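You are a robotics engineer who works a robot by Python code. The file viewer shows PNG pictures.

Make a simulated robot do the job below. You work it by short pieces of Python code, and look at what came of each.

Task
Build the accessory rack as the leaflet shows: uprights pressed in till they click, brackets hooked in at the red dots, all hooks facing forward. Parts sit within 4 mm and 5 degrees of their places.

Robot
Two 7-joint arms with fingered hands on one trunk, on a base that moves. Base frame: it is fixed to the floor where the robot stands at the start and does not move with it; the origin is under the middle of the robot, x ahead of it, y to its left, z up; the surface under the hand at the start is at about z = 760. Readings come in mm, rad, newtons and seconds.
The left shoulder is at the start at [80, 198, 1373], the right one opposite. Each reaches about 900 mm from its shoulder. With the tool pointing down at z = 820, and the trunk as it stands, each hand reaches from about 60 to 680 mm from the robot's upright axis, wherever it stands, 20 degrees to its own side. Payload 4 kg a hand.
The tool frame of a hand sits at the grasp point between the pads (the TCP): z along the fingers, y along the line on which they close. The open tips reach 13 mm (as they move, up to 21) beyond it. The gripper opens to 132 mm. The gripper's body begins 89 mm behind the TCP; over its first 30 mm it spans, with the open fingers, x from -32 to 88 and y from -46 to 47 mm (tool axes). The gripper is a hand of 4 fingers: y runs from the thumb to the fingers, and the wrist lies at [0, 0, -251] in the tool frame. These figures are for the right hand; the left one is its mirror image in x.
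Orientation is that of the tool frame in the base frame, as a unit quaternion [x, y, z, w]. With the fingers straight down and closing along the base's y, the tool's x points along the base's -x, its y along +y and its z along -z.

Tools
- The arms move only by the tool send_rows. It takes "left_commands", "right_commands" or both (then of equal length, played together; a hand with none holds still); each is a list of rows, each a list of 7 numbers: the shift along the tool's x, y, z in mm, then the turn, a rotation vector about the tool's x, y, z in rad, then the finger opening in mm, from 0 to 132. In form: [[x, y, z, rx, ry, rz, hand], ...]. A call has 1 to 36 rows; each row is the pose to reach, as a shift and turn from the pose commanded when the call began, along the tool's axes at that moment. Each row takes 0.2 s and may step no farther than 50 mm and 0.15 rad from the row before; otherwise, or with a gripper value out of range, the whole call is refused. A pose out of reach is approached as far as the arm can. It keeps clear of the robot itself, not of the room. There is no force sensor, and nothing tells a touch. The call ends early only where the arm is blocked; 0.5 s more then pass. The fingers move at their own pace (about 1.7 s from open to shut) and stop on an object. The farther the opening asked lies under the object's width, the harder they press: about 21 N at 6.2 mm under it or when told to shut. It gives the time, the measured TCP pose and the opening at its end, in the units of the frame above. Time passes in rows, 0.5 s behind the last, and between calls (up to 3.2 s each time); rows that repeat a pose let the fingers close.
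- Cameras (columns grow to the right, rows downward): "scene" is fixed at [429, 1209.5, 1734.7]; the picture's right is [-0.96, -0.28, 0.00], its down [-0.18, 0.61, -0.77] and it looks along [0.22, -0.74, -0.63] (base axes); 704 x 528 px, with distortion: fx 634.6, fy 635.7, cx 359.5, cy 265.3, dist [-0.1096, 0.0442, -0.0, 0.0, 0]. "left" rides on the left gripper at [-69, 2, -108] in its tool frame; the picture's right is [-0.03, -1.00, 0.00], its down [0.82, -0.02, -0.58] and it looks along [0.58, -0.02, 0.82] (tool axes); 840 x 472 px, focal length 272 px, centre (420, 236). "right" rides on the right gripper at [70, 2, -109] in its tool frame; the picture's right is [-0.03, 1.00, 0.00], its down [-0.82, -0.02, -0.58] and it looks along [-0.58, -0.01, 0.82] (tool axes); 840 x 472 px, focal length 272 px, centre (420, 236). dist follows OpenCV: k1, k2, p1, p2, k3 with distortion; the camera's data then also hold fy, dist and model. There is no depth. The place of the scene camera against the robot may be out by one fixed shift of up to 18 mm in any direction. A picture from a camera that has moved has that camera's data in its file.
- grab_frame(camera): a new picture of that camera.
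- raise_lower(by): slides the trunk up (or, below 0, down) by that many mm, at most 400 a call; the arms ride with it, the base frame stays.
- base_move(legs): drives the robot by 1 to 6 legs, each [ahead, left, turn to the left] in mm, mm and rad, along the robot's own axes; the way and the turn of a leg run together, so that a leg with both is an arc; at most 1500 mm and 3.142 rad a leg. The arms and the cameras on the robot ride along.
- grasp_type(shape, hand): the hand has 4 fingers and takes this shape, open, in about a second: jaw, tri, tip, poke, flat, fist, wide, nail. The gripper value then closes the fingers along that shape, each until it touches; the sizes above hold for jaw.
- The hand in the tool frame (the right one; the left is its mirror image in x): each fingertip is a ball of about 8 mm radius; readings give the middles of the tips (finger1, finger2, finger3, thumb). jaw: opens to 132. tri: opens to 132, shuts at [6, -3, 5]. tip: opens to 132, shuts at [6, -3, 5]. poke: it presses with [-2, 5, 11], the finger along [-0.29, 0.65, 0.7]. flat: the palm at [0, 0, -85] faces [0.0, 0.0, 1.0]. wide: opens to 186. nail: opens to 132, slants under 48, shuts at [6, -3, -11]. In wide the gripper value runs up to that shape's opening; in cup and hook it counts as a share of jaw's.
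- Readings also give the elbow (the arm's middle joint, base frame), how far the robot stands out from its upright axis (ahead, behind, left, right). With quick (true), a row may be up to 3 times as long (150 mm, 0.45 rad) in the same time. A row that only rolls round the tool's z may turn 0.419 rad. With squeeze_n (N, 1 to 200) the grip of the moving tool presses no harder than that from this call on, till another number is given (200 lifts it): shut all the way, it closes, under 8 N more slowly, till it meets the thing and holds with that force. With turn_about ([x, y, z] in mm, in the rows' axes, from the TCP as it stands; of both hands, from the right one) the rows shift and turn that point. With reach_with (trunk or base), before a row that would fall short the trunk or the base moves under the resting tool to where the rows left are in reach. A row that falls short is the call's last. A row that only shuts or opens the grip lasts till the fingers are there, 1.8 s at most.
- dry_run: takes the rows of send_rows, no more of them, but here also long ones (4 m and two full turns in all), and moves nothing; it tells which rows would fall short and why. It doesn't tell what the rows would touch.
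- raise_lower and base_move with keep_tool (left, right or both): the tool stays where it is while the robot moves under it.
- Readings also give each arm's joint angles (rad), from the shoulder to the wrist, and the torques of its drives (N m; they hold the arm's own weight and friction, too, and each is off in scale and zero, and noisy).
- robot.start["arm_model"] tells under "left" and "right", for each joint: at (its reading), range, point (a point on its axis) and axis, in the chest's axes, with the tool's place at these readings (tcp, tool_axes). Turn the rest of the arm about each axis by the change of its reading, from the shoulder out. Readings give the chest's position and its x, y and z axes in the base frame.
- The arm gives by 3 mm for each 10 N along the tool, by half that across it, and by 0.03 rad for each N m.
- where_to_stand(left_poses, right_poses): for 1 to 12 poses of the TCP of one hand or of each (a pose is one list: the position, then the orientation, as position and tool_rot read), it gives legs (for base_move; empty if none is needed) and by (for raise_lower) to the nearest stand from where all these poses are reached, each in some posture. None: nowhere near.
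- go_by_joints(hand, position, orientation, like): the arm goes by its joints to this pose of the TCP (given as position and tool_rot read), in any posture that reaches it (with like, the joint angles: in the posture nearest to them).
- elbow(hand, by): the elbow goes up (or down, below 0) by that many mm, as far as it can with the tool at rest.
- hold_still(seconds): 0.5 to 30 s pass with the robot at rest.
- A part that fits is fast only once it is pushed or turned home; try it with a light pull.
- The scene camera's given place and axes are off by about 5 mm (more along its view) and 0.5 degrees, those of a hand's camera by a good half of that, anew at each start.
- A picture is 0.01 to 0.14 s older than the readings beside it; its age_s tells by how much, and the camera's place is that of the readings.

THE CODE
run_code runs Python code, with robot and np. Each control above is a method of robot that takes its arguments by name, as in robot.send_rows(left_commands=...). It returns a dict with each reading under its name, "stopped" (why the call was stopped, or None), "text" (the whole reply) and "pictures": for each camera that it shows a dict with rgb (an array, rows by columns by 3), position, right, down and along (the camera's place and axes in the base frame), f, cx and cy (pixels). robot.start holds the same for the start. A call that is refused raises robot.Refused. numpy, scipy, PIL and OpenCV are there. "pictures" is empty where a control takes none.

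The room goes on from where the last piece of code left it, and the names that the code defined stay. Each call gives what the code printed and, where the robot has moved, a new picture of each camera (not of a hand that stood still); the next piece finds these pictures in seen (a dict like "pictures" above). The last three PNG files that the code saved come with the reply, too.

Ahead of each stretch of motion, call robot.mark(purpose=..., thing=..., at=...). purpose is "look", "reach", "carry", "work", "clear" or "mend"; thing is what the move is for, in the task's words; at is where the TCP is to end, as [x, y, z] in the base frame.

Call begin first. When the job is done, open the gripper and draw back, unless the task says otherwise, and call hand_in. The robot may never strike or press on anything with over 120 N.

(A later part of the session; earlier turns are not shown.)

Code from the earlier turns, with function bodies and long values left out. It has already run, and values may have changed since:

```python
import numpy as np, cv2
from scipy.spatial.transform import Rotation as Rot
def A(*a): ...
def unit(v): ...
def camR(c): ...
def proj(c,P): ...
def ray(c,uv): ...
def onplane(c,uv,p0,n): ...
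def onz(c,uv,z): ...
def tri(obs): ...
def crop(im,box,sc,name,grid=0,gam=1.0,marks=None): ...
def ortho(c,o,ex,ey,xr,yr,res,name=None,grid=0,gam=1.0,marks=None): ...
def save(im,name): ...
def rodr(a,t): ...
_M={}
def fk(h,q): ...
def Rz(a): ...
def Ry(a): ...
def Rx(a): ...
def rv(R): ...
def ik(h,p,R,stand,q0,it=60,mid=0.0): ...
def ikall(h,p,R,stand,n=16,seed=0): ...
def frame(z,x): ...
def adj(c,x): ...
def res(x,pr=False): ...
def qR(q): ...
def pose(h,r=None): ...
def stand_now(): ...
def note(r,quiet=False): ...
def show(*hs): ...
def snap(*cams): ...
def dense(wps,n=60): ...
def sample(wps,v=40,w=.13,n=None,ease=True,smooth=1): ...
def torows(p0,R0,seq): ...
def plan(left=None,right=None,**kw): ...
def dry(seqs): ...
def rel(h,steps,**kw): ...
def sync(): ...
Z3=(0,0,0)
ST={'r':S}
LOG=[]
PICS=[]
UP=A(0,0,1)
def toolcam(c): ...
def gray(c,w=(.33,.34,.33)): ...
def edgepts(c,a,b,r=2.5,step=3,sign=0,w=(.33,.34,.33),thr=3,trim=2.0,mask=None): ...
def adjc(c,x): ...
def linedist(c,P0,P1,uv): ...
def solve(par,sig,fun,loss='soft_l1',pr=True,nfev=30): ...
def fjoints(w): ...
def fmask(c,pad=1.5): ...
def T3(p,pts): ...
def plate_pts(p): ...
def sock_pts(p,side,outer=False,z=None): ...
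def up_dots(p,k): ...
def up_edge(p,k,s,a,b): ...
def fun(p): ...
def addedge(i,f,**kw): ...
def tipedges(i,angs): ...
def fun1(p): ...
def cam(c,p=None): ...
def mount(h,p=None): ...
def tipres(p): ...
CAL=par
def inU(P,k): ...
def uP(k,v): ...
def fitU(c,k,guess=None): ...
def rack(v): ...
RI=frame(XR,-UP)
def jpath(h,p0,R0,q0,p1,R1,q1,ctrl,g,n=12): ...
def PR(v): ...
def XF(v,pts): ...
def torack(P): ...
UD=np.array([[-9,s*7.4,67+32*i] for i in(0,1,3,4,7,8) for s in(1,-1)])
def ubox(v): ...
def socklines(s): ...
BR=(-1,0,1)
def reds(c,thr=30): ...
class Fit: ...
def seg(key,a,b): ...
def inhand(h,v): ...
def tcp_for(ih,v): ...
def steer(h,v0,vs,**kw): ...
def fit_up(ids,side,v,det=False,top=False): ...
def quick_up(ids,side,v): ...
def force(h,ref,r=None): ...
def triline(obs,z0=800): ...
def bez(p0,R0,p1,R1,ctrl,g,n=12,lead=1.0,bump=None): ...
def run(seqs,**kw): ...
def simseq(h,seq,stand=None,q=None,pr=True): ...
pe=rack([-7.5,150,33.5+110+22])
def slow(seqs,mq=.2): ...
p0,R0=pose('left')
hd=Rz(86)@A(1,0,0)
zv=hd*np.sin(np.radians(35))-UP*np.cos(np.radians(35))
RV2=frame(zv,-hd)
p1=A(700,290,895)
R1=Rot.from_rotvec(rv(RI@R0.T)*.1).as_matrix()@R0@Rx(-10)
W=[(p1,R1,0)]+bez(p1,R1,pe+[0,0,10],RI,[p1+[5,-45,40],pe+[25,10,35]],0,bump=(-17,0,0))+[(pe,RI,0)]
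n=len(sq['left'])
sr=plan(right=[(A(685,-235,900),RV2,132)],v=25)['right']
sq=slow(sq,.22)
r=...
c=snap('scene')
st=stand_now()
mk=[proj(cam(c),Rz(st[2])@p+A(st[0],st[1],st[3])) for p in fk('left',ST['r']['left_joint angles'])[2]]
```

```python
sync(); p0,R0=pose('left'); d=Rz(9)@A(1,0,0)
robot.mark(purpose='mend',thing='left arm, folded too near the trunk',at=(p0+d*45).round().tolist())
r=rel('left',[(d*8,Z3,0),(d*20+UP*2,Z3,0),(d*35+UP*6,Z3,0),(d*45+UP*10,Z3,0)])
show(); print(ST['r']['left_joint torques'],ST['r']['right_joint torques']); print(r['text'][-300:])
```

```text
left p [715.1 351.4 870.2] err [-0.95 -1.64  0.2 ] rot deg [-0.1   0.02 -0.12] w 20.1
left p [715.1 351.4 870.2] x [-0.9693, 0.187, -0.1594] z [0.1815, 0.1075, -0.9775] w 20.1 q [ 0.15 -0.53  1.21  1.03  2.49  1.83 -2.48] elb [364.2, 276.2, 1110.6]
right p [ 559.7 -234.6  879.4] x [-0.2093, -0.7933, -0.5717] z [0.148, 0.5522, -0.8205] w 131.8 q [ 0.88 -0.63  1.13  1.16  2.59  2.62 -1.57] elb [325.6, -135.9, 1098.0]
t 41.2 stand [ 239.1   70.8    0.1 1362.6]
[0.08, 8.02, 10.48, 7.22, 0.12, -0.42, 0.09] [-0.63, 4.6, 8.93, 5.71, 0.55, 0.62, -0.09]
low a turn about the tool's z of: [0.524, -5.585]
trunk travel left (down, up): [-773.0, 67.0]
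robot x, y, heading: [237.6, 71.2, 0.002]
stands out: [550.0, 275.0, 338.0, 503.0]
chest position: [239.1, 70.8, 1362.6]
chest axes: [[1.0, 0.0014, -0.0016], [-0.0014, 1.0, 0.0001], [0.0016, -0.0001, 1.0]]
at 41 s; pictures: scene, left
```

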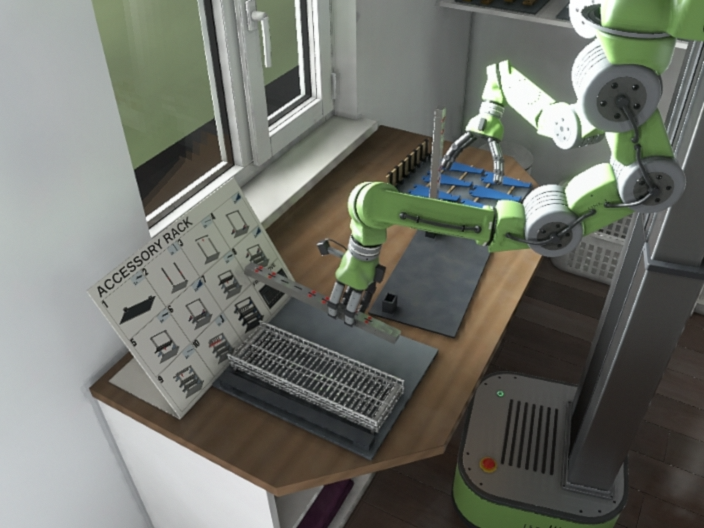

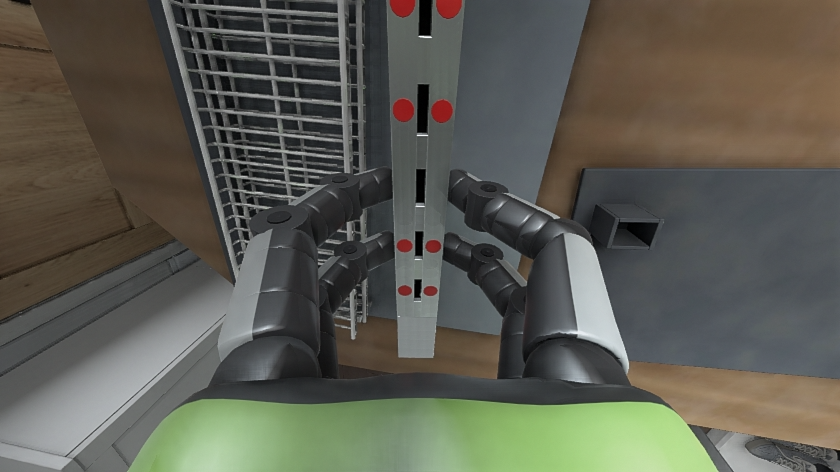

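```python
def bodyclear(h,q):
    q=np.array(q); t,T,pts,ax=fk(h,q); best=9e9
    for k,(rad,hw) in((2,(57,62)),(3,(52,55))):
        a=ax[k][:2]; b=A(-a[1],a[0]); S=np.array([pts[k][:2]+u*rad*b+v*hw*a for u in np.linspace(-1,1,9) for v in np.linspace(-1,1,9)])
        dx=S[:,0]+55; dy=np.abs(S[:,1])-118; d=np.where((dx<0)&(dy<0),np.maximum(dx,dy),np.hypot(np.maximum(dx,0),np.maximum(dy,0))); best=min(best,d.min())
    return best
for l in LOG[-12:]: print(l['time_s'],round(bodyclear('left',l['left_joint angles'])),round(bodyclear('right',l['right_joint angles'])))
def simseq(h,seq,stand=None,q=None,pr=True,mid=0.0):
    stand=stand or stand_now(); q=np.array(ST['r'][h+'_joint angles'] if q is None else q); worst=0;mx=0;zmin=9e9;j6=9;body=9e9; rg=_M[h]['rng']; lim=9
    for i,(p,R,g) in enumerate(seq):
        q2,e,pts=ik(h,p,R,stand,q,mid=mid); worst=max(worst,e); mx=max(mx,np.abs(q2-q).max()); q=q2; zmin=min(zmin,pts[3][2]); j6=min(j6,abs(q[5]))
        b=min(bodyclear(h,q),bodyclear(h,q+[0,-.12,.25,-.1,0,0,0])); body=min(body,b) if i>1 else b; lim=min(lim,np.min(rg[4:,1]-np.abs(q[4:])))
        if pr==2: print(i,p,q,round(e,1),pts[3],round(b))
    if pr: print(h,'rows',len(seq),'worst',round(worst,1),'maxdq',round(mx,2),'min|q6|',round(j6,2),'wristlim',round(lim,2),'elbow zmin',round(zmin),'body',round(body),'q',q)
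    return q,worst,mx
sync(); p0,R0=pose('left')
p1=A(718,268,898); R1=Rot.from_rotvec(rv(RI@R0.T)*.06).as_matrix()@R0@Rx(-10)
W=[(p1,R1,0)]+bez(p1,R1,pe+[0,0,10],RI,[p1+[0,-30,35],pe+[25,10,35]],0,bump=(-16,0,0))+[(pe,RI,0)]
sq=plan(left=W,v=30,w=.09); n=len(sq['left'])
sr=plan(right=[(A(685,-235,900),RV2,132)],v=25)['right']; sq['right']=sr+[sr[-1]]*(n-len(sr))
sq=slow(sq,.22); simseq('left',sq['left'],pr=2); r=dry(sq)
print(min(min((p+R@A(110,0,7))[2],(p+R@A(-240,0,7))[2]) for p,R,g in sq['left']))
```

```text
24.3 84 0
25.1 84 0
26.0 84 0
27.4 84 0
30.7 5 -1
32.1 3 -2
34.6 21 -3
36.2 25 -2
38.4 -8 -2
39.2 -8 -2
39.9 -8 -1
41.2 3 -2
0 [715.69 334.38 875.87] [ 0.09 -0.56  1.22  1.07  2.45  1.82 -2.41] 0.0 [ 358.72  272.39 1109.5 ] 4
1 [716.68 306.02 885.33] [-0.03 -0.6   1.23  1.11  2.37  1.81 -2.28] 0.0 [ 349.87  267.75 1109.13] 22
2 [717.42 281.47 894.26] [-0.14 -0.62  1.23  1.14  2.29  1.82 -2.17] 0.0 [ 345.13  264.79 1109.07] 37
3 [717.47 266.55 901.87] [-0.22 -0.66  1.22  1.2   2.24  1.78 -2.07] 0.0 [ 333.89  265.1  1106.77] 46
4 [716.72 259.5  908.41] [-0.28 -0.71  1.19  1.27  2.21  1.71 -1.96] 0.0 [ 318.36  268.54 1103.44] 51
5 [715.22 254.61 914.6 ] [-0.33 -0.75  1.16  1.34  2.17  1.63 -1.85] 0.0 [ 303.47  273.53 1100.48] 57
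6 [712.98 249.95 920.66] [-0.38 -0.79  1.13  1.4   2.13  1.56 -1.72] 0.0 [ 289.47  279.87 1097.94] 62
7 [710.08 245.48 926.52] [-0.43 -0.83  1.09  1.46  2.08  1.5  -1.6 ] 0.0 [ 276.46  287.43 1095.83] 66
8 [706.61 241.19 932.07] [-0.48 -0.85  1.04  1.51  2.02  1.43 -1.46] 0.0 [ 264.35  296.08 1094.14] 70
9 [702.59 237.14 937.15] [-0.52 -0.88  0.99  1.56  1.97  1.36 -1.32] 0.0 [ 252.85  305.69 1092.92] 74
10 [698.1  233.39 941.5 ] [-0.56 -0.9   0.94  1.6   1.92  1.29 -1.18] 0.0 [ 241.3   316.03 1092.33] 76
11 [693.35 229.97 944.97] [-0.58 -0.93  0.88  1.65  1.87  1.21 -1.04] 0.0 [ 229.66  326.61 1092.43] 79
12 [688.5  226.89 947.55] [-0.6  -0.94  0.82  1.68  1.81  1.11 -0.89] 0.0 [ 218.22  336.74 1093.01] 81
13 [683.66 224.1  949.25] [-0.61 -0.95  0.76  1.71  1.75  1.01 -0.73] 0.0 [ 206.98  345.66 1093.77] 82
14 [678.91 221.62 949.99] [-0.6  -0.96  0.68  1.74  1.68  0.9  -0.56] 0.0 [ 195.61  352.36 1094.36] 81
15 [674.3  219.39 949.77] [-0.58 -0.95  0.6   1.76  1.57  0.78 -0.37] 0.1 [ 183.93  355.69 1094.2 ] 79
16 [672.07 218.38 949.26] [-0.56 -0.93  0.55  1.77  1.51  0.72 -0.26] 0.0 [ 178.07  355.71 1093.53] 77
17 [669.84 217.36 948.74] [-0.54 -0.92  0.5   1.78  1.42  0.66 -0.14] 0.0 [ 172.34  354.72 1092.37] 75
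18 [667.69 216.43 947.8 ] [-0.51 -0.89  0.43  1.8   1.32  0.6  -0.  ] 0.0 [ 166.43  352.11 1090.65] 73
19 [665.54 215.5  946.85] [-0.47 -0.86  0.36  1.81  1.19  0.54  0.16] 0.0 [ 160.72  348.2  1088.37] 70
20 [664.24 214.96 946.01] [-0.44 -0.83  0.31  1.83  1.08  0.5   0.29] 0.0 [ 156.99  344.4  1086.52] 67
21 [662.94 214.42 945.17] [-0.41 -0.81  0.25  1.84  0.95  0.47  0.43] 0.0 [ 153.5   339.92 1084.56] 65
22 [661.64 213.88 944.33] [-0.38 -0.78  0.19  1.85  0.79  0.45  0.59] 0.0 [ 150.38  334.76 1082.59] 62
23 [659.98 213.2  943.06] [-0.34 -0.74  0.13  1.86  0.6   0.44  0.79] 0.0 [ 147.5   328.33 1080.54] 58
24 [658.33 212.52 941.79] [-0.3  -0.71  0.08  1.86  0.39  0.45  0.99] 0.0 [ 145.42  321.11 1078.77] 54
25 [658.26 212.5  931.74] [-0.29 -0.69  0.06  1.83  0.34  0.47  1.02] 0.0 [ 148.93  319.7  1075.94] 53
left rows 26 worst 0.1 maxdq 0.21 min|q6| 0.44 wristlim 0.41 elbow zmin 1076 body 22 q [-0.29 -0.69  0.06  1.83  0.34  0.47  1.02]
left rows 26 worst 0.1 maxdq 0.21 min|q6| 0.44 wristlim 0.41 elbow zmin 1076 body 22 q [-0.29 -0.69  0.06  1.83  0.34  0.47  1.02]
right rows 26 worst 0.0 maxdq 0.1 min|q6| 2.57 wristlim 0.21 elbow zmin 1096 body 2 q [ 0.62 -0.11  0.94  0.84  2.66  2.57 -1.45]
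DRY every row is in reach
left fingertips at the last pose, as now bent (base frame): [[665.0, 230.0, 949.0], [664.0, 230.0, 913.0], [660.0, 196.0, 913.0], [661.0, 196.0, 949.0]]
right fingertips at the last pose, as now bent (base frame): [[610.0, -242.0, 887.0], [612.0, -213.0, 908.0], [760.0, -223.0, 908.0], [758.0, -252.0, 887.0]]
821.7400785371823
at 41 s; pictures: scene
```

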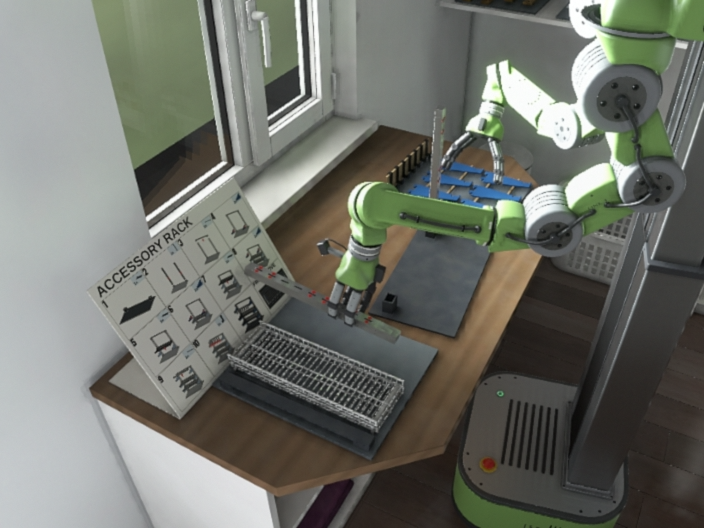

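```python
robot.mark(purpose='carry',thing='second upright',at=rack([-7,150,110]).round().tolist())
run(sq); ids=[c['id'] for c in snap('scene','left','right')]; show()
```

```text
left err [-0.26  1.1   0.26] rot deg [ 0.15 -0.17  0.39] w 20.6
right err [ 0.5 -1.7  1.1] rot deg [ 0.26  0.26 -0.08] w 131.8
pic 48 scene
pic 49 left
pic 50 right
left p [658.  213.6 932. ] x [0.003, 0.0027, -1.0] z [0.9942, -0.1073, 0.0027] w 20.6 q [-0.29 -0.69  0.07  1.82  0.34  0.48  1.02] elb [149.6, 318.9, 1075.2]
right p [ 685.5 -236.7  901.1] x [-0.0609, -0.8144, -0.5771] z [0.0371, 0.5759, -0.8167] w 131.8 q [ 0.62 -0.11  0.94  0.84  2.65  2.59 -1.46] elb [424.6, -201.2, 1108.5]
t 47.3 stand [ 236.7   71.2    0.1 1362.3]
at 47 s; pictures: scene, right, left
```

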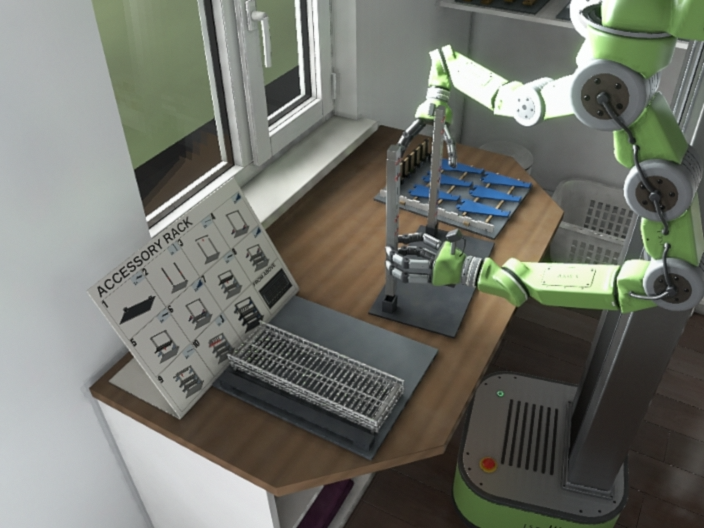

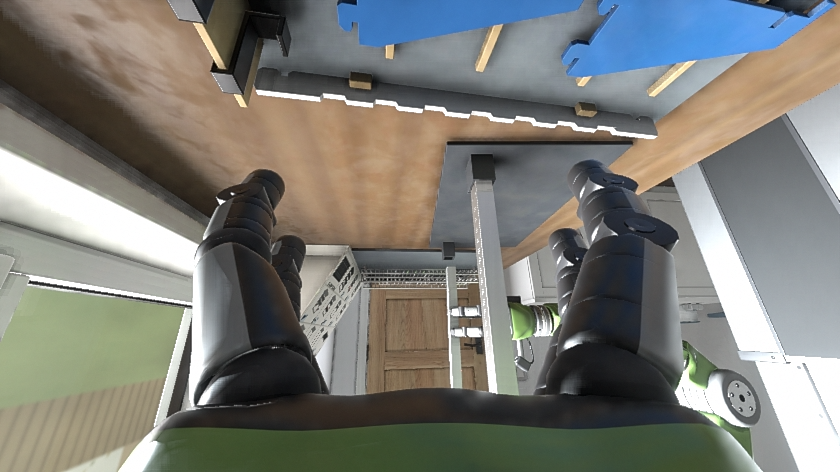

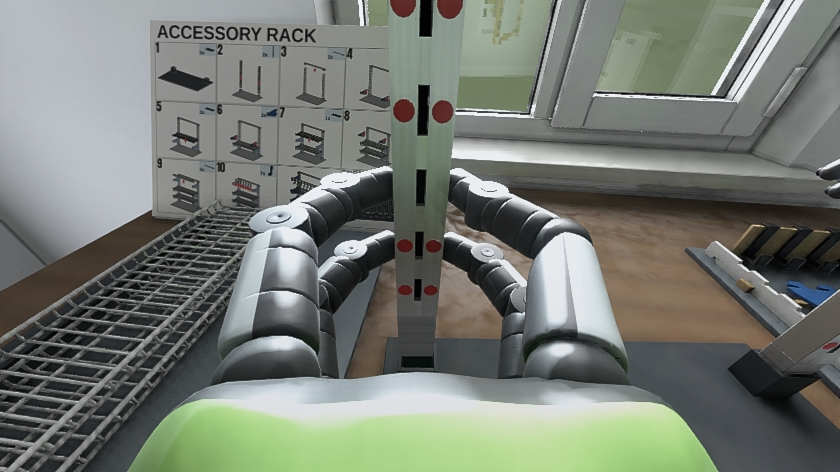

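```python
def refit_rack(spec,det=True,apply=True,ns=(.6,.6,.6,1.6,1.6,1.6)):
    F=Fit([i for i,k in spec],dict(rack=CAL['rack'].copy()),dict(rack=A(3,3,.01,.5)),ns=ns)
    for i,ks in spec: F.plate(i,ks,r=3 if PICS[i]['name']!='scene' else 1.8)
    F.solve(det=det)
    if apply: CAL['rack']=F.p['rack']
    return F
print(CAL['rack'])
refit_rack([(0,[0,1,2])],apply=False); refit_rack([(37,[0,1,2])],apply=False)
F=refit_rack([(48,[0,(1,.3,1),2]),(32,[0,2,3]),(42,[0,3,2]),(45,[0,2,3]),(38,[(0,0,.3),(3,.5,1)]),(39,[0,2]),(50,[0,(2,0,.3)])])
v=A(0,150,54,0,1.5,0)
for i,box,sc_,nm in((49,(380,265,460,385),8,'a.png'),(50,(430,230,500,400),8,'b.png'),(48,(370,135,420,320),7,'c.png')):
    c=cam(i); a=crop(c,box,sc_,None,grid=10,gam=.6); b=crop(c,box,sc_,None,gam=.6,marks=[proj(c,l) for l in ubox(v)+socklines(1)]); save(np.hstack([a,b]),nm)
```

```text
[648.61  62.62 766.24  -6.55]
   rack [647.95  62.86 766.24  -6.56] +- [0.49 0.92 0.01 0.12]
   n 51 median|r| 0.28 >3: 0
  E [(0, 20, -0.18), (0, 11, -0.01), (0, 20, -0.17)]
  P []
  n {0: [-0.0, 0.0, 0.0, 0.0, 0.0, 0.0]}
   rack [647.8   63.42 766.24  -6.4 ] +- [0.52 1.1  0.01 0.15]
   n 34 median|r| 0.45 >3: 4
  E [(37, 8, -0.06), (37, 7, -0.1), (37, 19, 0.01)]
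  P []
  n {37: [-0.0, -0.0, -0.0, -0.0, -0.0, 0.0]}
   rack [648.53  64.03 766.24  -6.62] +- [0.28 0.34 0.01 0.05]
   n 479 median|r| 0.09 >3: 2
  E [(48, 11, -0.09), (48, 10, -0.16), (48, 19, -0.21), (32, 76, 0.02), (32, 36, 0.02), (32, 36, -0.03), (42, 50, -0.01), (42, 19, -0.03), (42, 39, 0.0), (45, 50, -0.0), (45, 39, -0.0), (45, 19, -0.03), (38, 9, 0.07), (39, 16, 0.03), (39, 22, -0.01), (50, 21, -0.03), (50, 7, -0.08)]
  P []
  n {48: [-0.2, 0.2, 0.1, 0.2, 0.1, -0.0], 32: [0.4, 0.2, -0.4, 0.4, -1.4, -1.4], 42: [0.4, 0.4, -0.1, 0.8, -0.7, 0.2], 45: [0.4, 0.5, 0.1, 0.8, -0.6, 0.0], 38: [-0.5, -0.2, 0.3, -0.3, 0.9, 0.1], 39: [-0.4, 0.2, -0.0, 0.7, 0.9, 0.3], 50: [-0.1, -0.8, 0.3, -1.7, 1.0, 1.5]}
at 47 s; pictures: a.png, b.png, c.png
```

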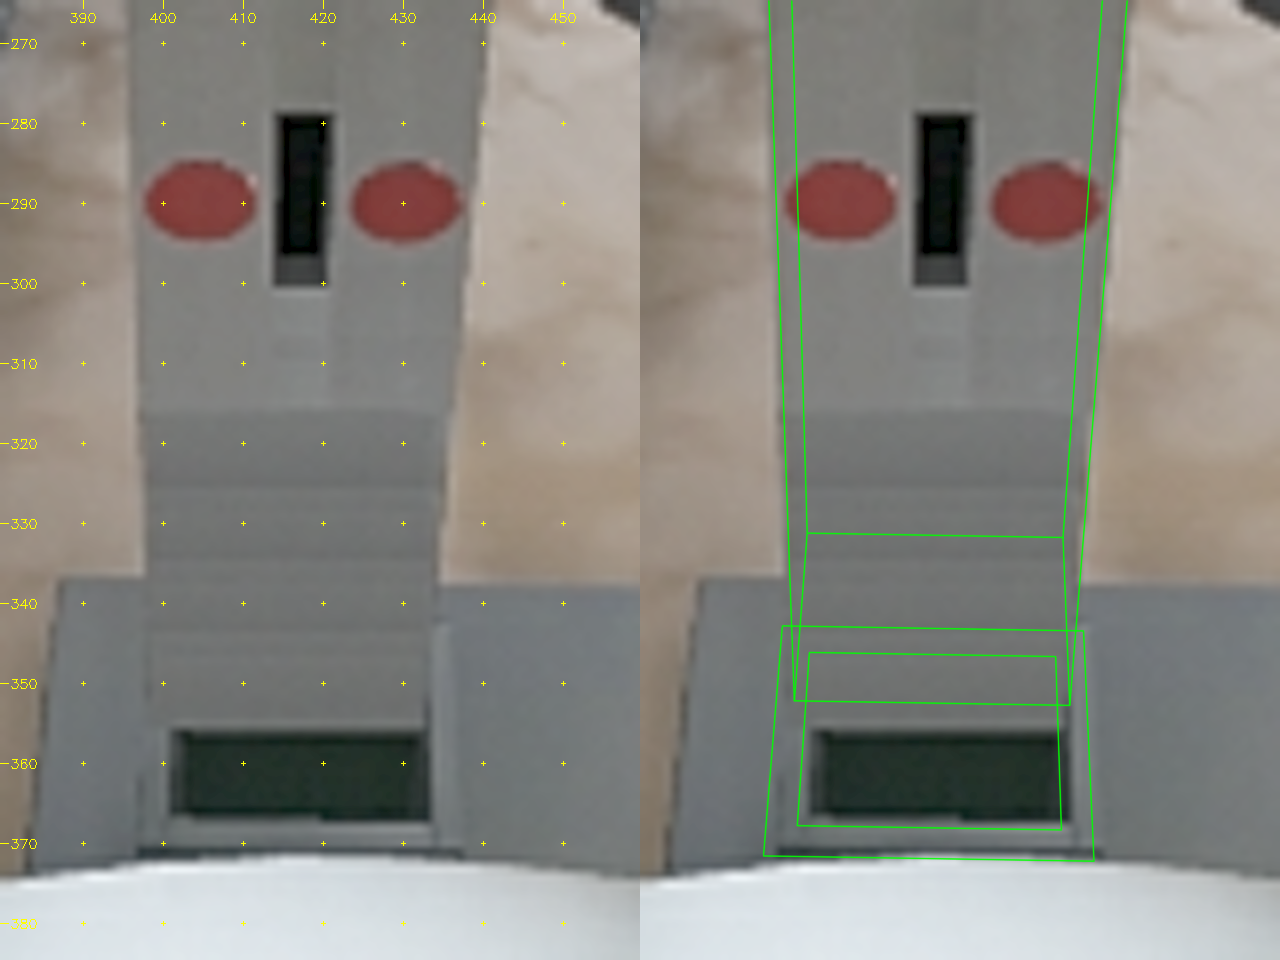

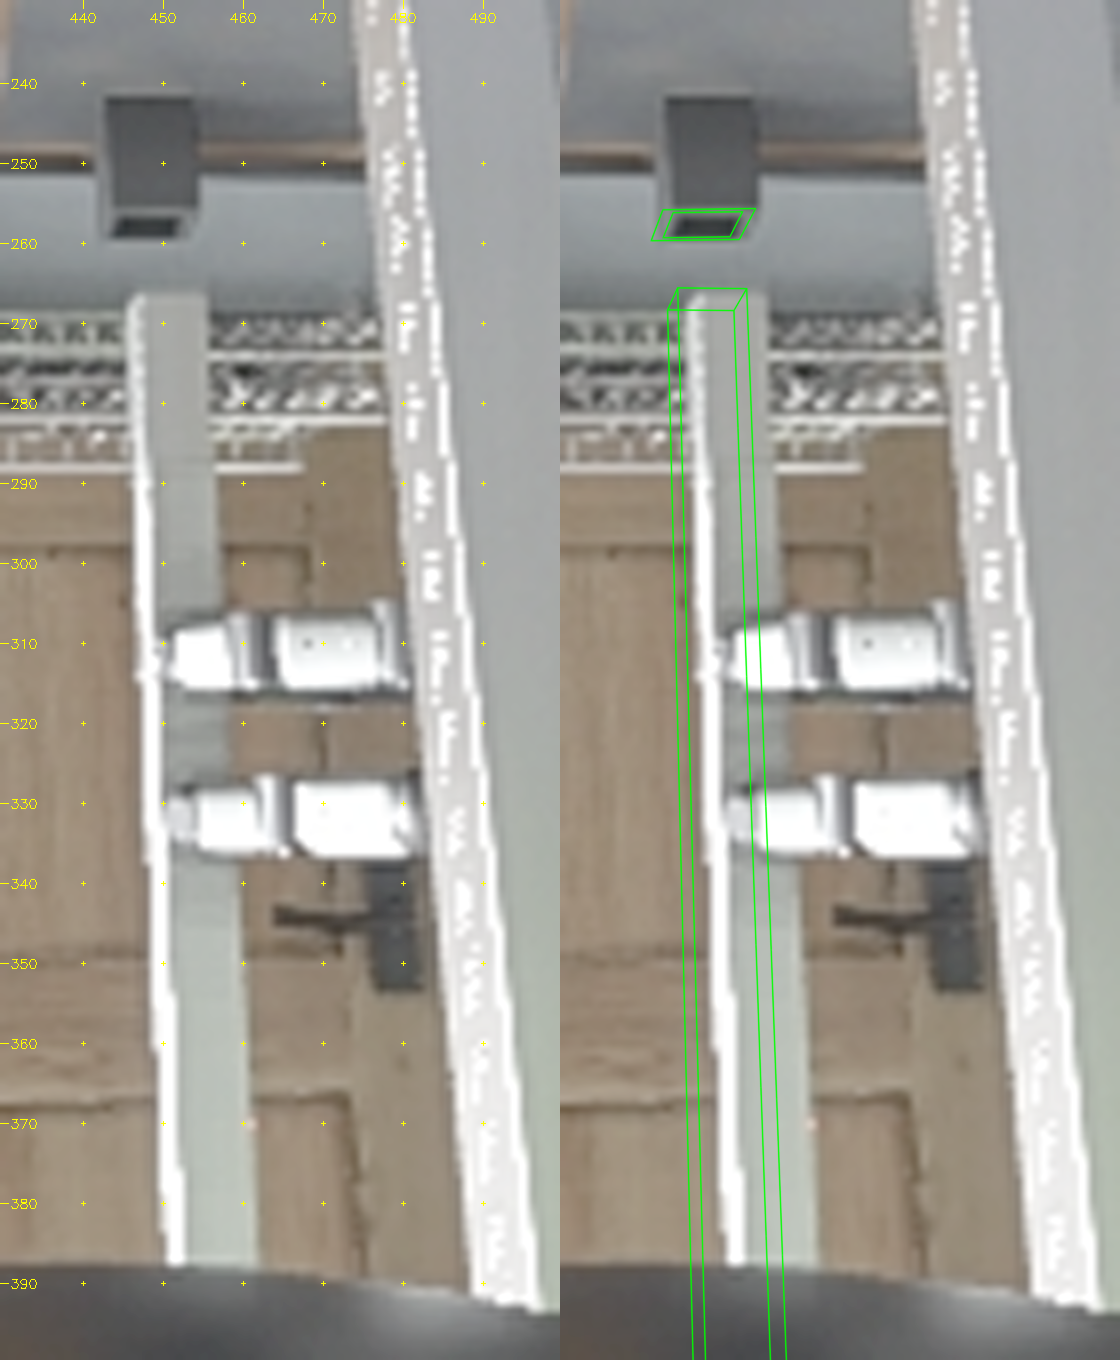

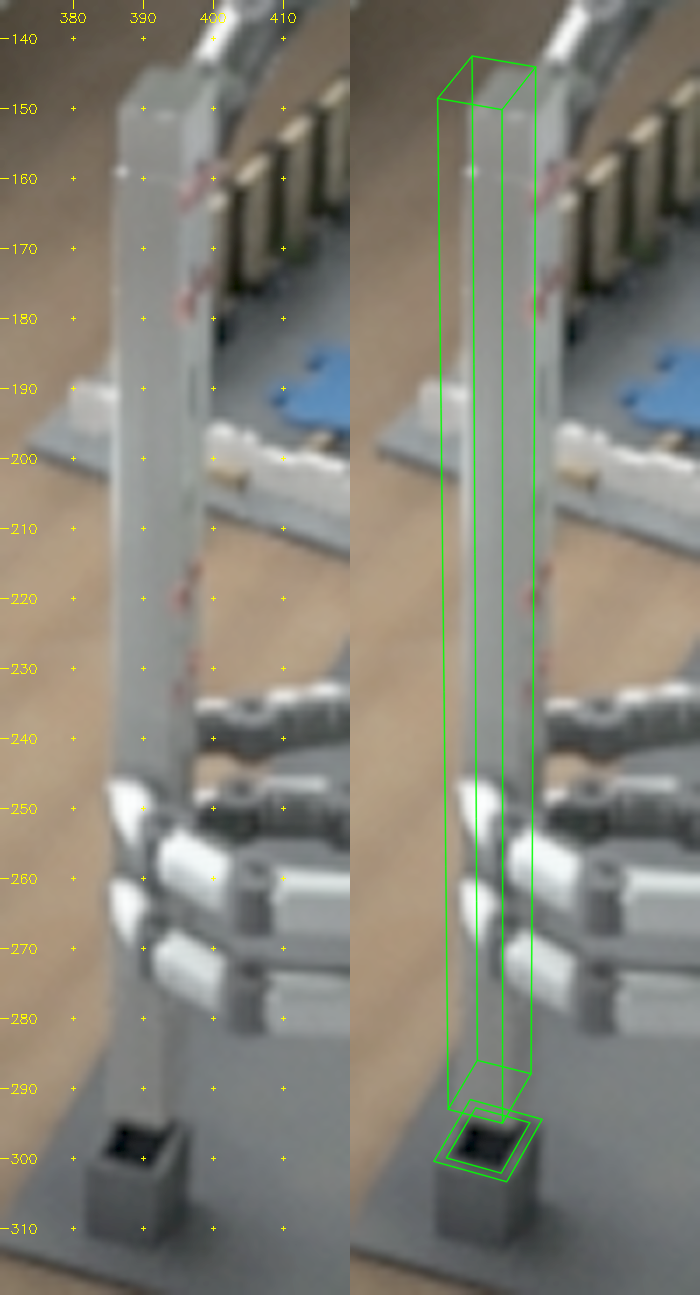

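```python
def sockouter(F,i,side,corners,z0=3,z1=30,**kw):
    for k in corners:
        F.edge(i,lambda p,k=k:(sock_pts(p,side,1,z0)[k],sock_pts(p,side,1,z1)[k]),**kw)
def fit_B(ids,v,det=False):
    s_,l_,r_=ids
    F=Fit(ids,dict(o=A(v)),dict(o=A(5,5,5,2,2,2)))
    F.plate(l_,[(0,.0,.8),(3,.85,1)],r=4); F.plate(r_,[0,(2,0,.3)]); F.plate(s_,[(1,.3,1),2],r=1.5); F.dots(l_,lambda p:XF(p['o'],UD),maxd=9); F.solve(False)
    for s in(1,-1): F.edge(l_,seg('o',[-9,s*12.5,10],[-9,s*12.5,170]),r=2)
    F.edge(l_,seg('o',[-9,-9,0],[-9,9,0]),r=2)
    sockouter(F,r_,1,[1,2],r=1.5,trim=.5,step=2)
    F.edge(r_,seg('o',[-9,-12.5,50],[-9,-12.5,230]),w=BR,thr=1.5,r=1.5);F.edge(r_,seg('o',[9,12.5,50],[9,12.5,230]),w=BR,thr=1.5,r=1.5)
    F.edge(s_,seg('o',[9,12.5,150],[9,12.5,345]),w=BR,thr=1,r=1.5)
    F.solve(det=det); return F
F=fit_B(ids,(-4.5,151,55,0,1,0),det=True); p=F.p
save(np.hstack([F.view(49,(380,265,460,385),8,ubox(p['o'])+socklines(1)),F.view(50,(430,230,490,350),8,ubox(p['o'])+socklines(1)),F.view(48,(370,130,430,322),5,ubox(p['o']))]),'a.png')
print(inhand('left',p['o']))
```

```text
o [ -2.88 151.2   52.74   0.32   0.66  -0.34] +- [0.28 0.2  0.41 0.08 0.09 0.58]
   n 237 median|r| 0.36 >3: 0
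  E [(49, 21, -0.04), (49, 9, 0.02), (50, 20, -0.39), (50, 7, -0.16), (48, 10, -0.2), (48, 18, -0.25), (49, 35, 0.02), (49, 35, -0.04), (49, 8, 0.04), (50, 6, -0.22), (50, 6, -0.07), (50, 16, -0.36), (50, 17, 0.16), (48, 17, -0.09)]
  P [(49, [-0.1, -0.1]), (49, [-0.1, 0.1]), (49, [-0.1, -0.2]), (49, [0.1, 0.2]), (49, [0.1, -0.3]), (49, [-0.2, 0.1])]
  n {48: [-0.2, 0.2, 0.1, 0.1, 0.1, -0.1], 49: [-0.7, 0.4, -0.5, 1.5, 0.8, -0.2], 50: [0.1, -0.8, 0.8, -0.9, 3.2, -0.3]}
(array([113.04,   1.15,   4.66]), array([[ 0.01, -0.  , -1.  ],
       [-0.01,  1.  , -0.  ],
       [ 1.  ,  0.01,  0.01]]))
at 47 s; pictures: a.png
```

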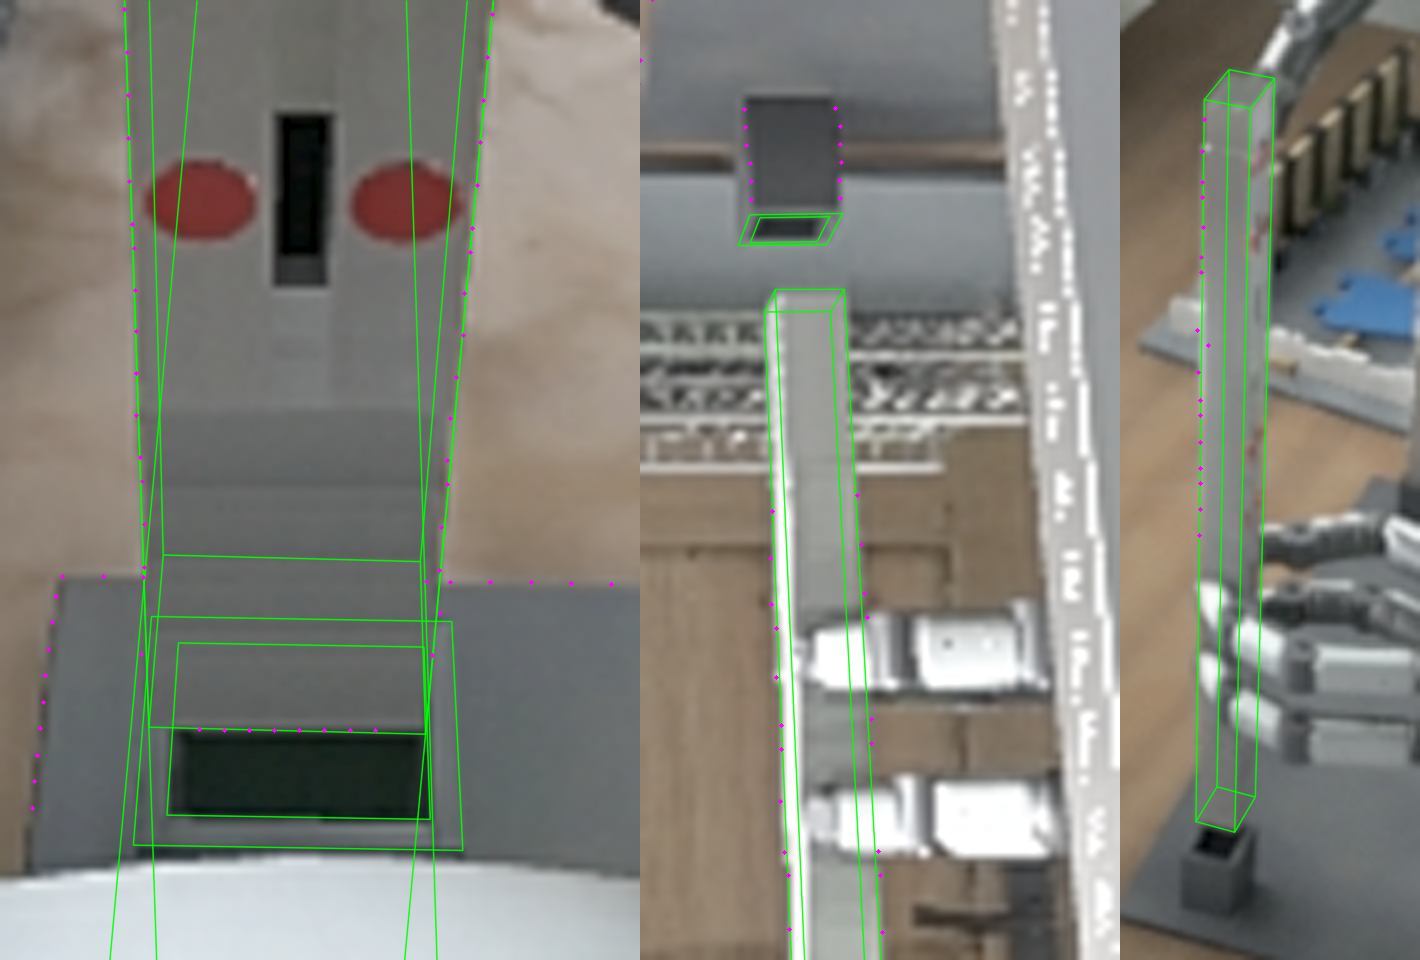

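```python
XR=Rz(CAL['rack'][3])@A(1,0,0); YR=Rz(CAL['rack'][3])@A(0,1,0)
steer('left',F.p['o'],[(-.5,150.3,45,0,.1,0),(0,150,38.5,0,0,0),(0,150,36.5,0,0,0)])
ids=[c['id'] for c in snap('scene','left','right')]
F=fit_B(ids,(0,150,36.5,0,0,0),det=True); p=F.p
save(F.view(ids[1],(385,310,455,385),11,ubox(p['o'])+socklines(1),gam=.6,both=True),'a.png')
save(F.view(ids[2],(430,235,470,290),14,ubox(p['o'])+socklines(1),both=True),'b.png')
```

```text
left p [660.  212.2 914.1] err [ 0.24  0.49 -1.35] rot deg [ 0.27 -0.02  0.13] w 20.6
pic 51 scene
pic 52 left
pic 53 right
   o [ -0.82 149.58  35.81   0.02   0.04  -0.72] +- [0.29 0.19 0.39 0.08 0.09 0.57]
   n 242 median|r| 0.33 >3: 1
  E [(52, 23, -0.03), (52, 9, 0.0), (53, 20, -0.36), (53, 7, -0.15), (51, 12, -0.18), (51, 20, -0.24), (52, 33, 0.04), (52, 35, -0.04), (52, 8, 0.07), (53, 6, -0.17), (53, 6, -0.12), (53, 17, -0.32), (53, 18, 0.22), (51, 16, -0.15)]
  P [(52, [-0.1, -0.1]), (52, [-0.1, 0.2]), (52, [-0.1, -0.2]), (52, [0.1, 0.1]), (52, [0.1, -0.4]), (52, [-0.2, 0.0])]
  n {51: [-0.2, 0.2, 0.1, 0.1, 0.1, -0.1], 52: [-0.3, 0.3, -0.2, 0.9, -0.1, -0.6], 53: [0.0, -0.8, 0.8, -0.9, 3.0, -0.1]}
at 48 s; pictures: scene, left, a.png, b.png
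```

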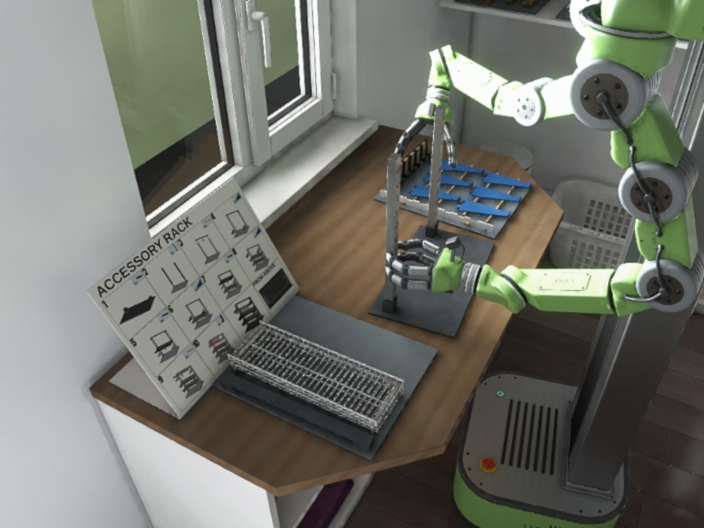

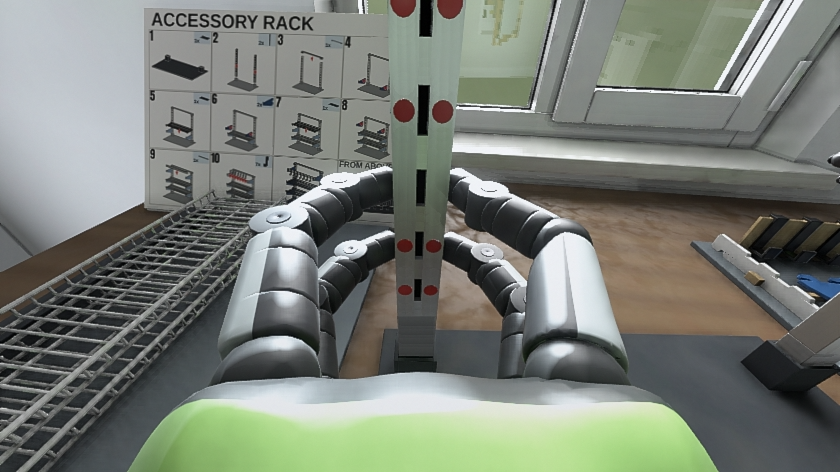

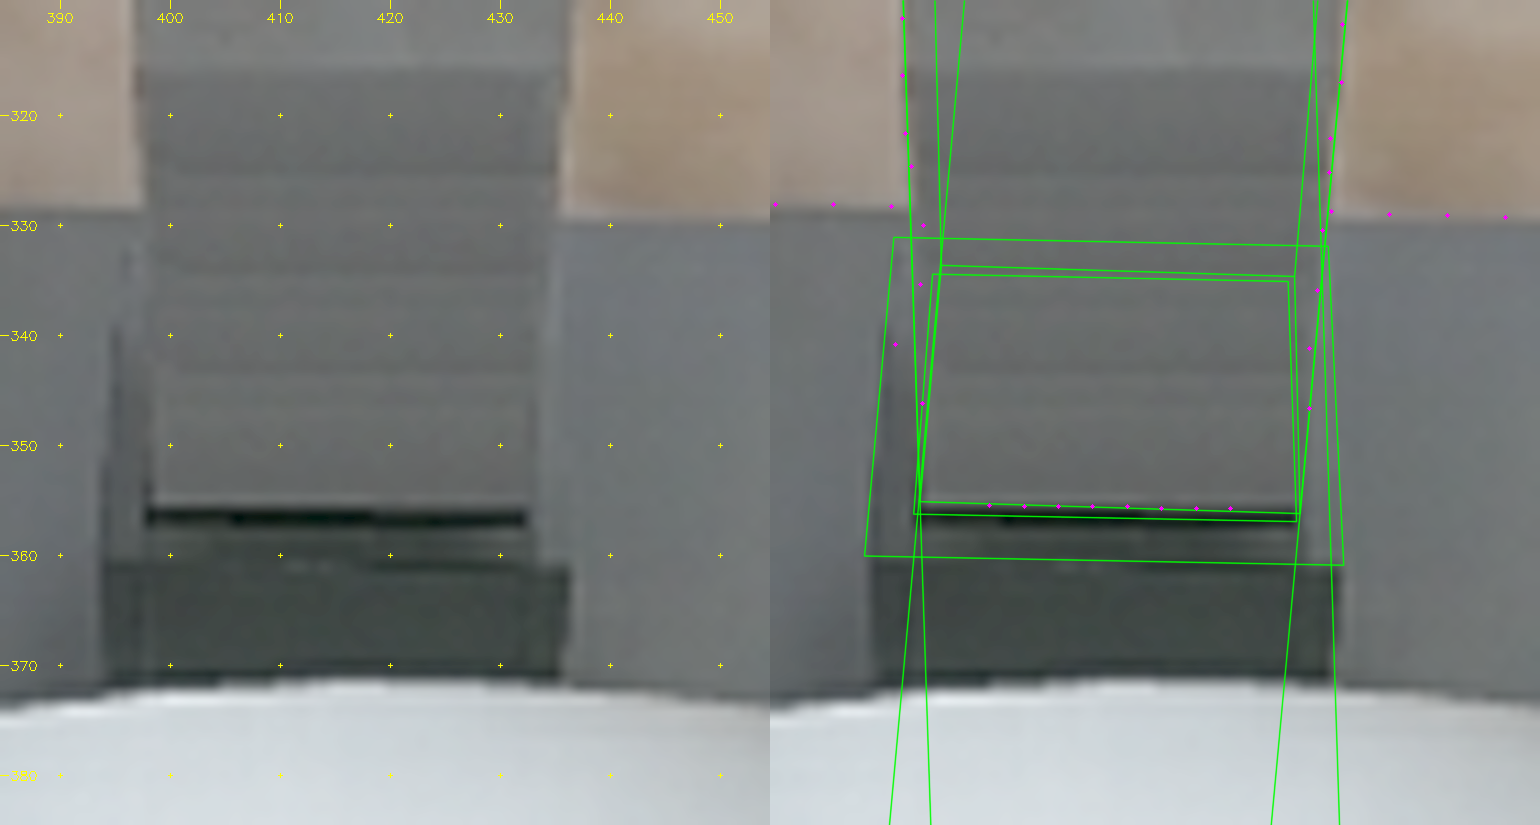

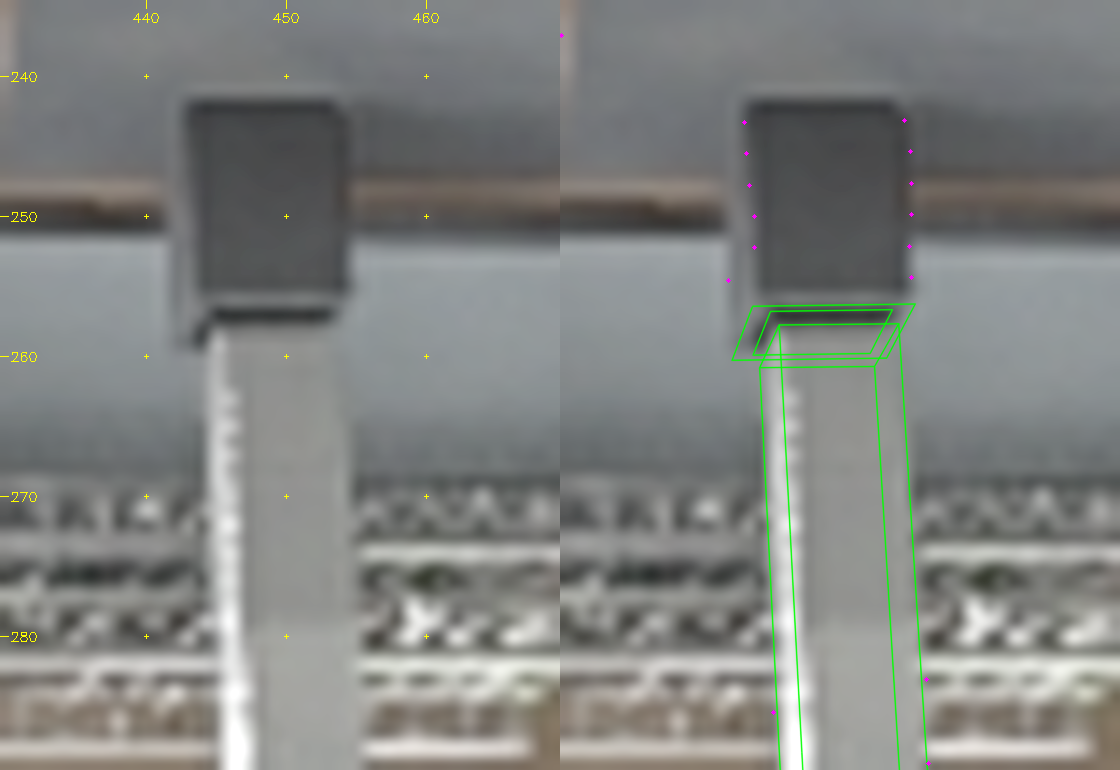

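```python
ref=ST['r']
steer('left',A(-.7,149.65,35.8,0,0,0),[(0,150,35.3,0,0,0),(0,150,33,0,0,0),(0,150,30,0,0,0),(0,150,24,0,0,0)])
f=force('left',ref); print('F',f); ids=[c['id'] for c in snap('scene','left','right')]; F=quick_up(ids,1,(0,150,24,0,0,0))
if abs(f[2])<6 and F.p['o'][2]<27:
    robot.mark(purpose='work',thing='second upright',at=rack([-5,150,113]).round().tolist())
    v0=A(0,150,F.p['o'][2],0,0,0)
    steer('left',v0,[(0,150,17,0,0,0),(0,150,10,0,0,0),(0,150,4,0,0,0),(0,150,0,0,0,0),(0,150,-4,0,0,0),(0,150,-7,0,0,0)])
    print('F',force('left',ref)); ids=[c['id'] for c in snap('scene','left','right')]; F=quick_up(ids,1,(0,150,0,0,0,0))
```

```text
left p [659.6 213.2 901.6] err [-0.89  1.22 -2.05] rot deg [ 0.27 -0.02 -0.03] w 20.6
F [ 0.   1.1 -0.7  0.  -0.1 -0.2]
pic 54 scene
pic 55 left
pic 56 right
   o [  0.58 150.    24.15   0.02  -0.03   0.61] +- [0.52 0.2  0.5  0.08 0.27 0.62]
   n 114 median|r| 0.19 >3: 0
in hand [111.28   0.59   5.51]
left p [660.5 212.4 877.9] err [0.01 0.42 5.4 ] rot deg [ 0.06 -0.9  -0.03] w 20.6
F [  1.5   1.6 -15.6  -0.1  -0.1  -0.2]
pic 57 scene
pic 58 left
pic 59 right
   o [  0.4  150.13   0.47   0.18   0.18   0.63] +- [0.55 0.2  0.48 0.08 0.26 0.63]
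   n 119 median|r| 0.15 >3: 0
in hand [111.3    1.64   2.61]
at 51 s; pictures: scene, left
```

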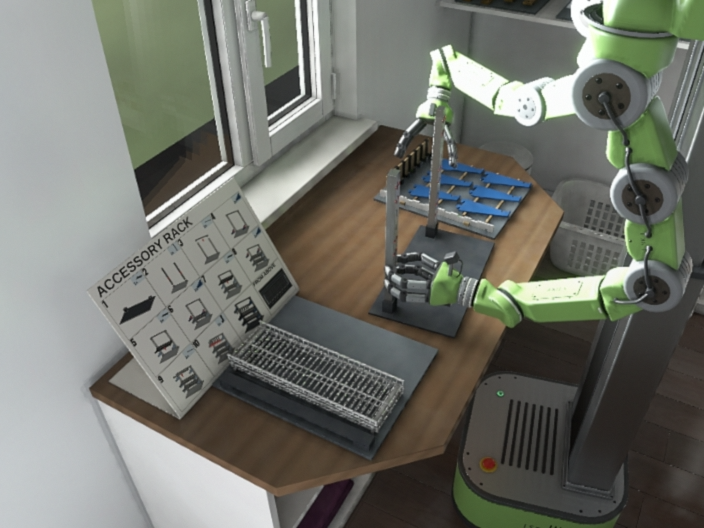

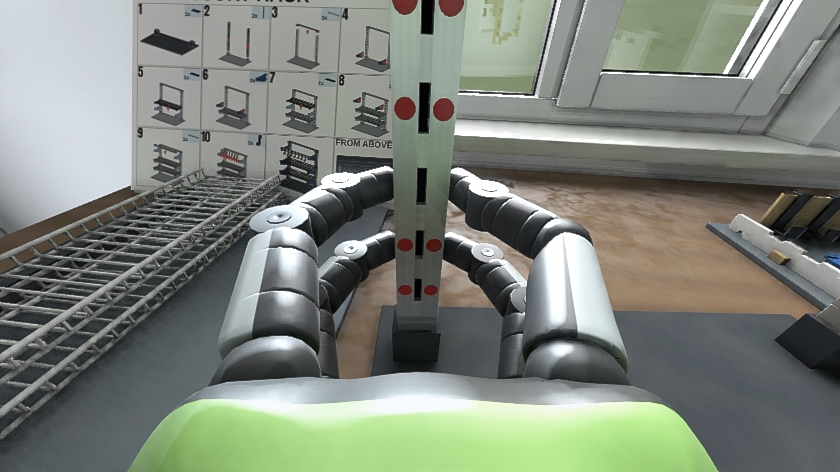

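```python
rel('left',[((0,0,-1.5),Z3,0),((0,0,5),Z3,0),((0,0,9),Z3,0),((0,0,10.5),Z3,0)])
print('F',force('left',ref)); ids=[c['id'] for c in snap('scene','left','right')]; F=quick_up(ids,1,(0,150,0,0,0,0))
crop(PICS[ids[0]],(205,340,410,465),7,'a.png',grid=10,gam=.45)
```

```text
left p [661.2 211.2 878.4] err [ 0.71 -0.78 -4.6 ] rot deg [ 0.28  0.14 -0.03] w 20.6
F [-0.9  2.1  5.  -0.  -0.  -0.1]
pic 60 scene
pic 61 left
pic 62 right
   o [  0.5  150.     0.62   0.13   0.14   0.63] +- [0.54 0.19 0.49 0.08 0.26 0.62]
   n 112 median|r| 0.12 >3: 0
in hand [111.57   2.42   3.94]
at 52 s; pictures: scene, a.png
```

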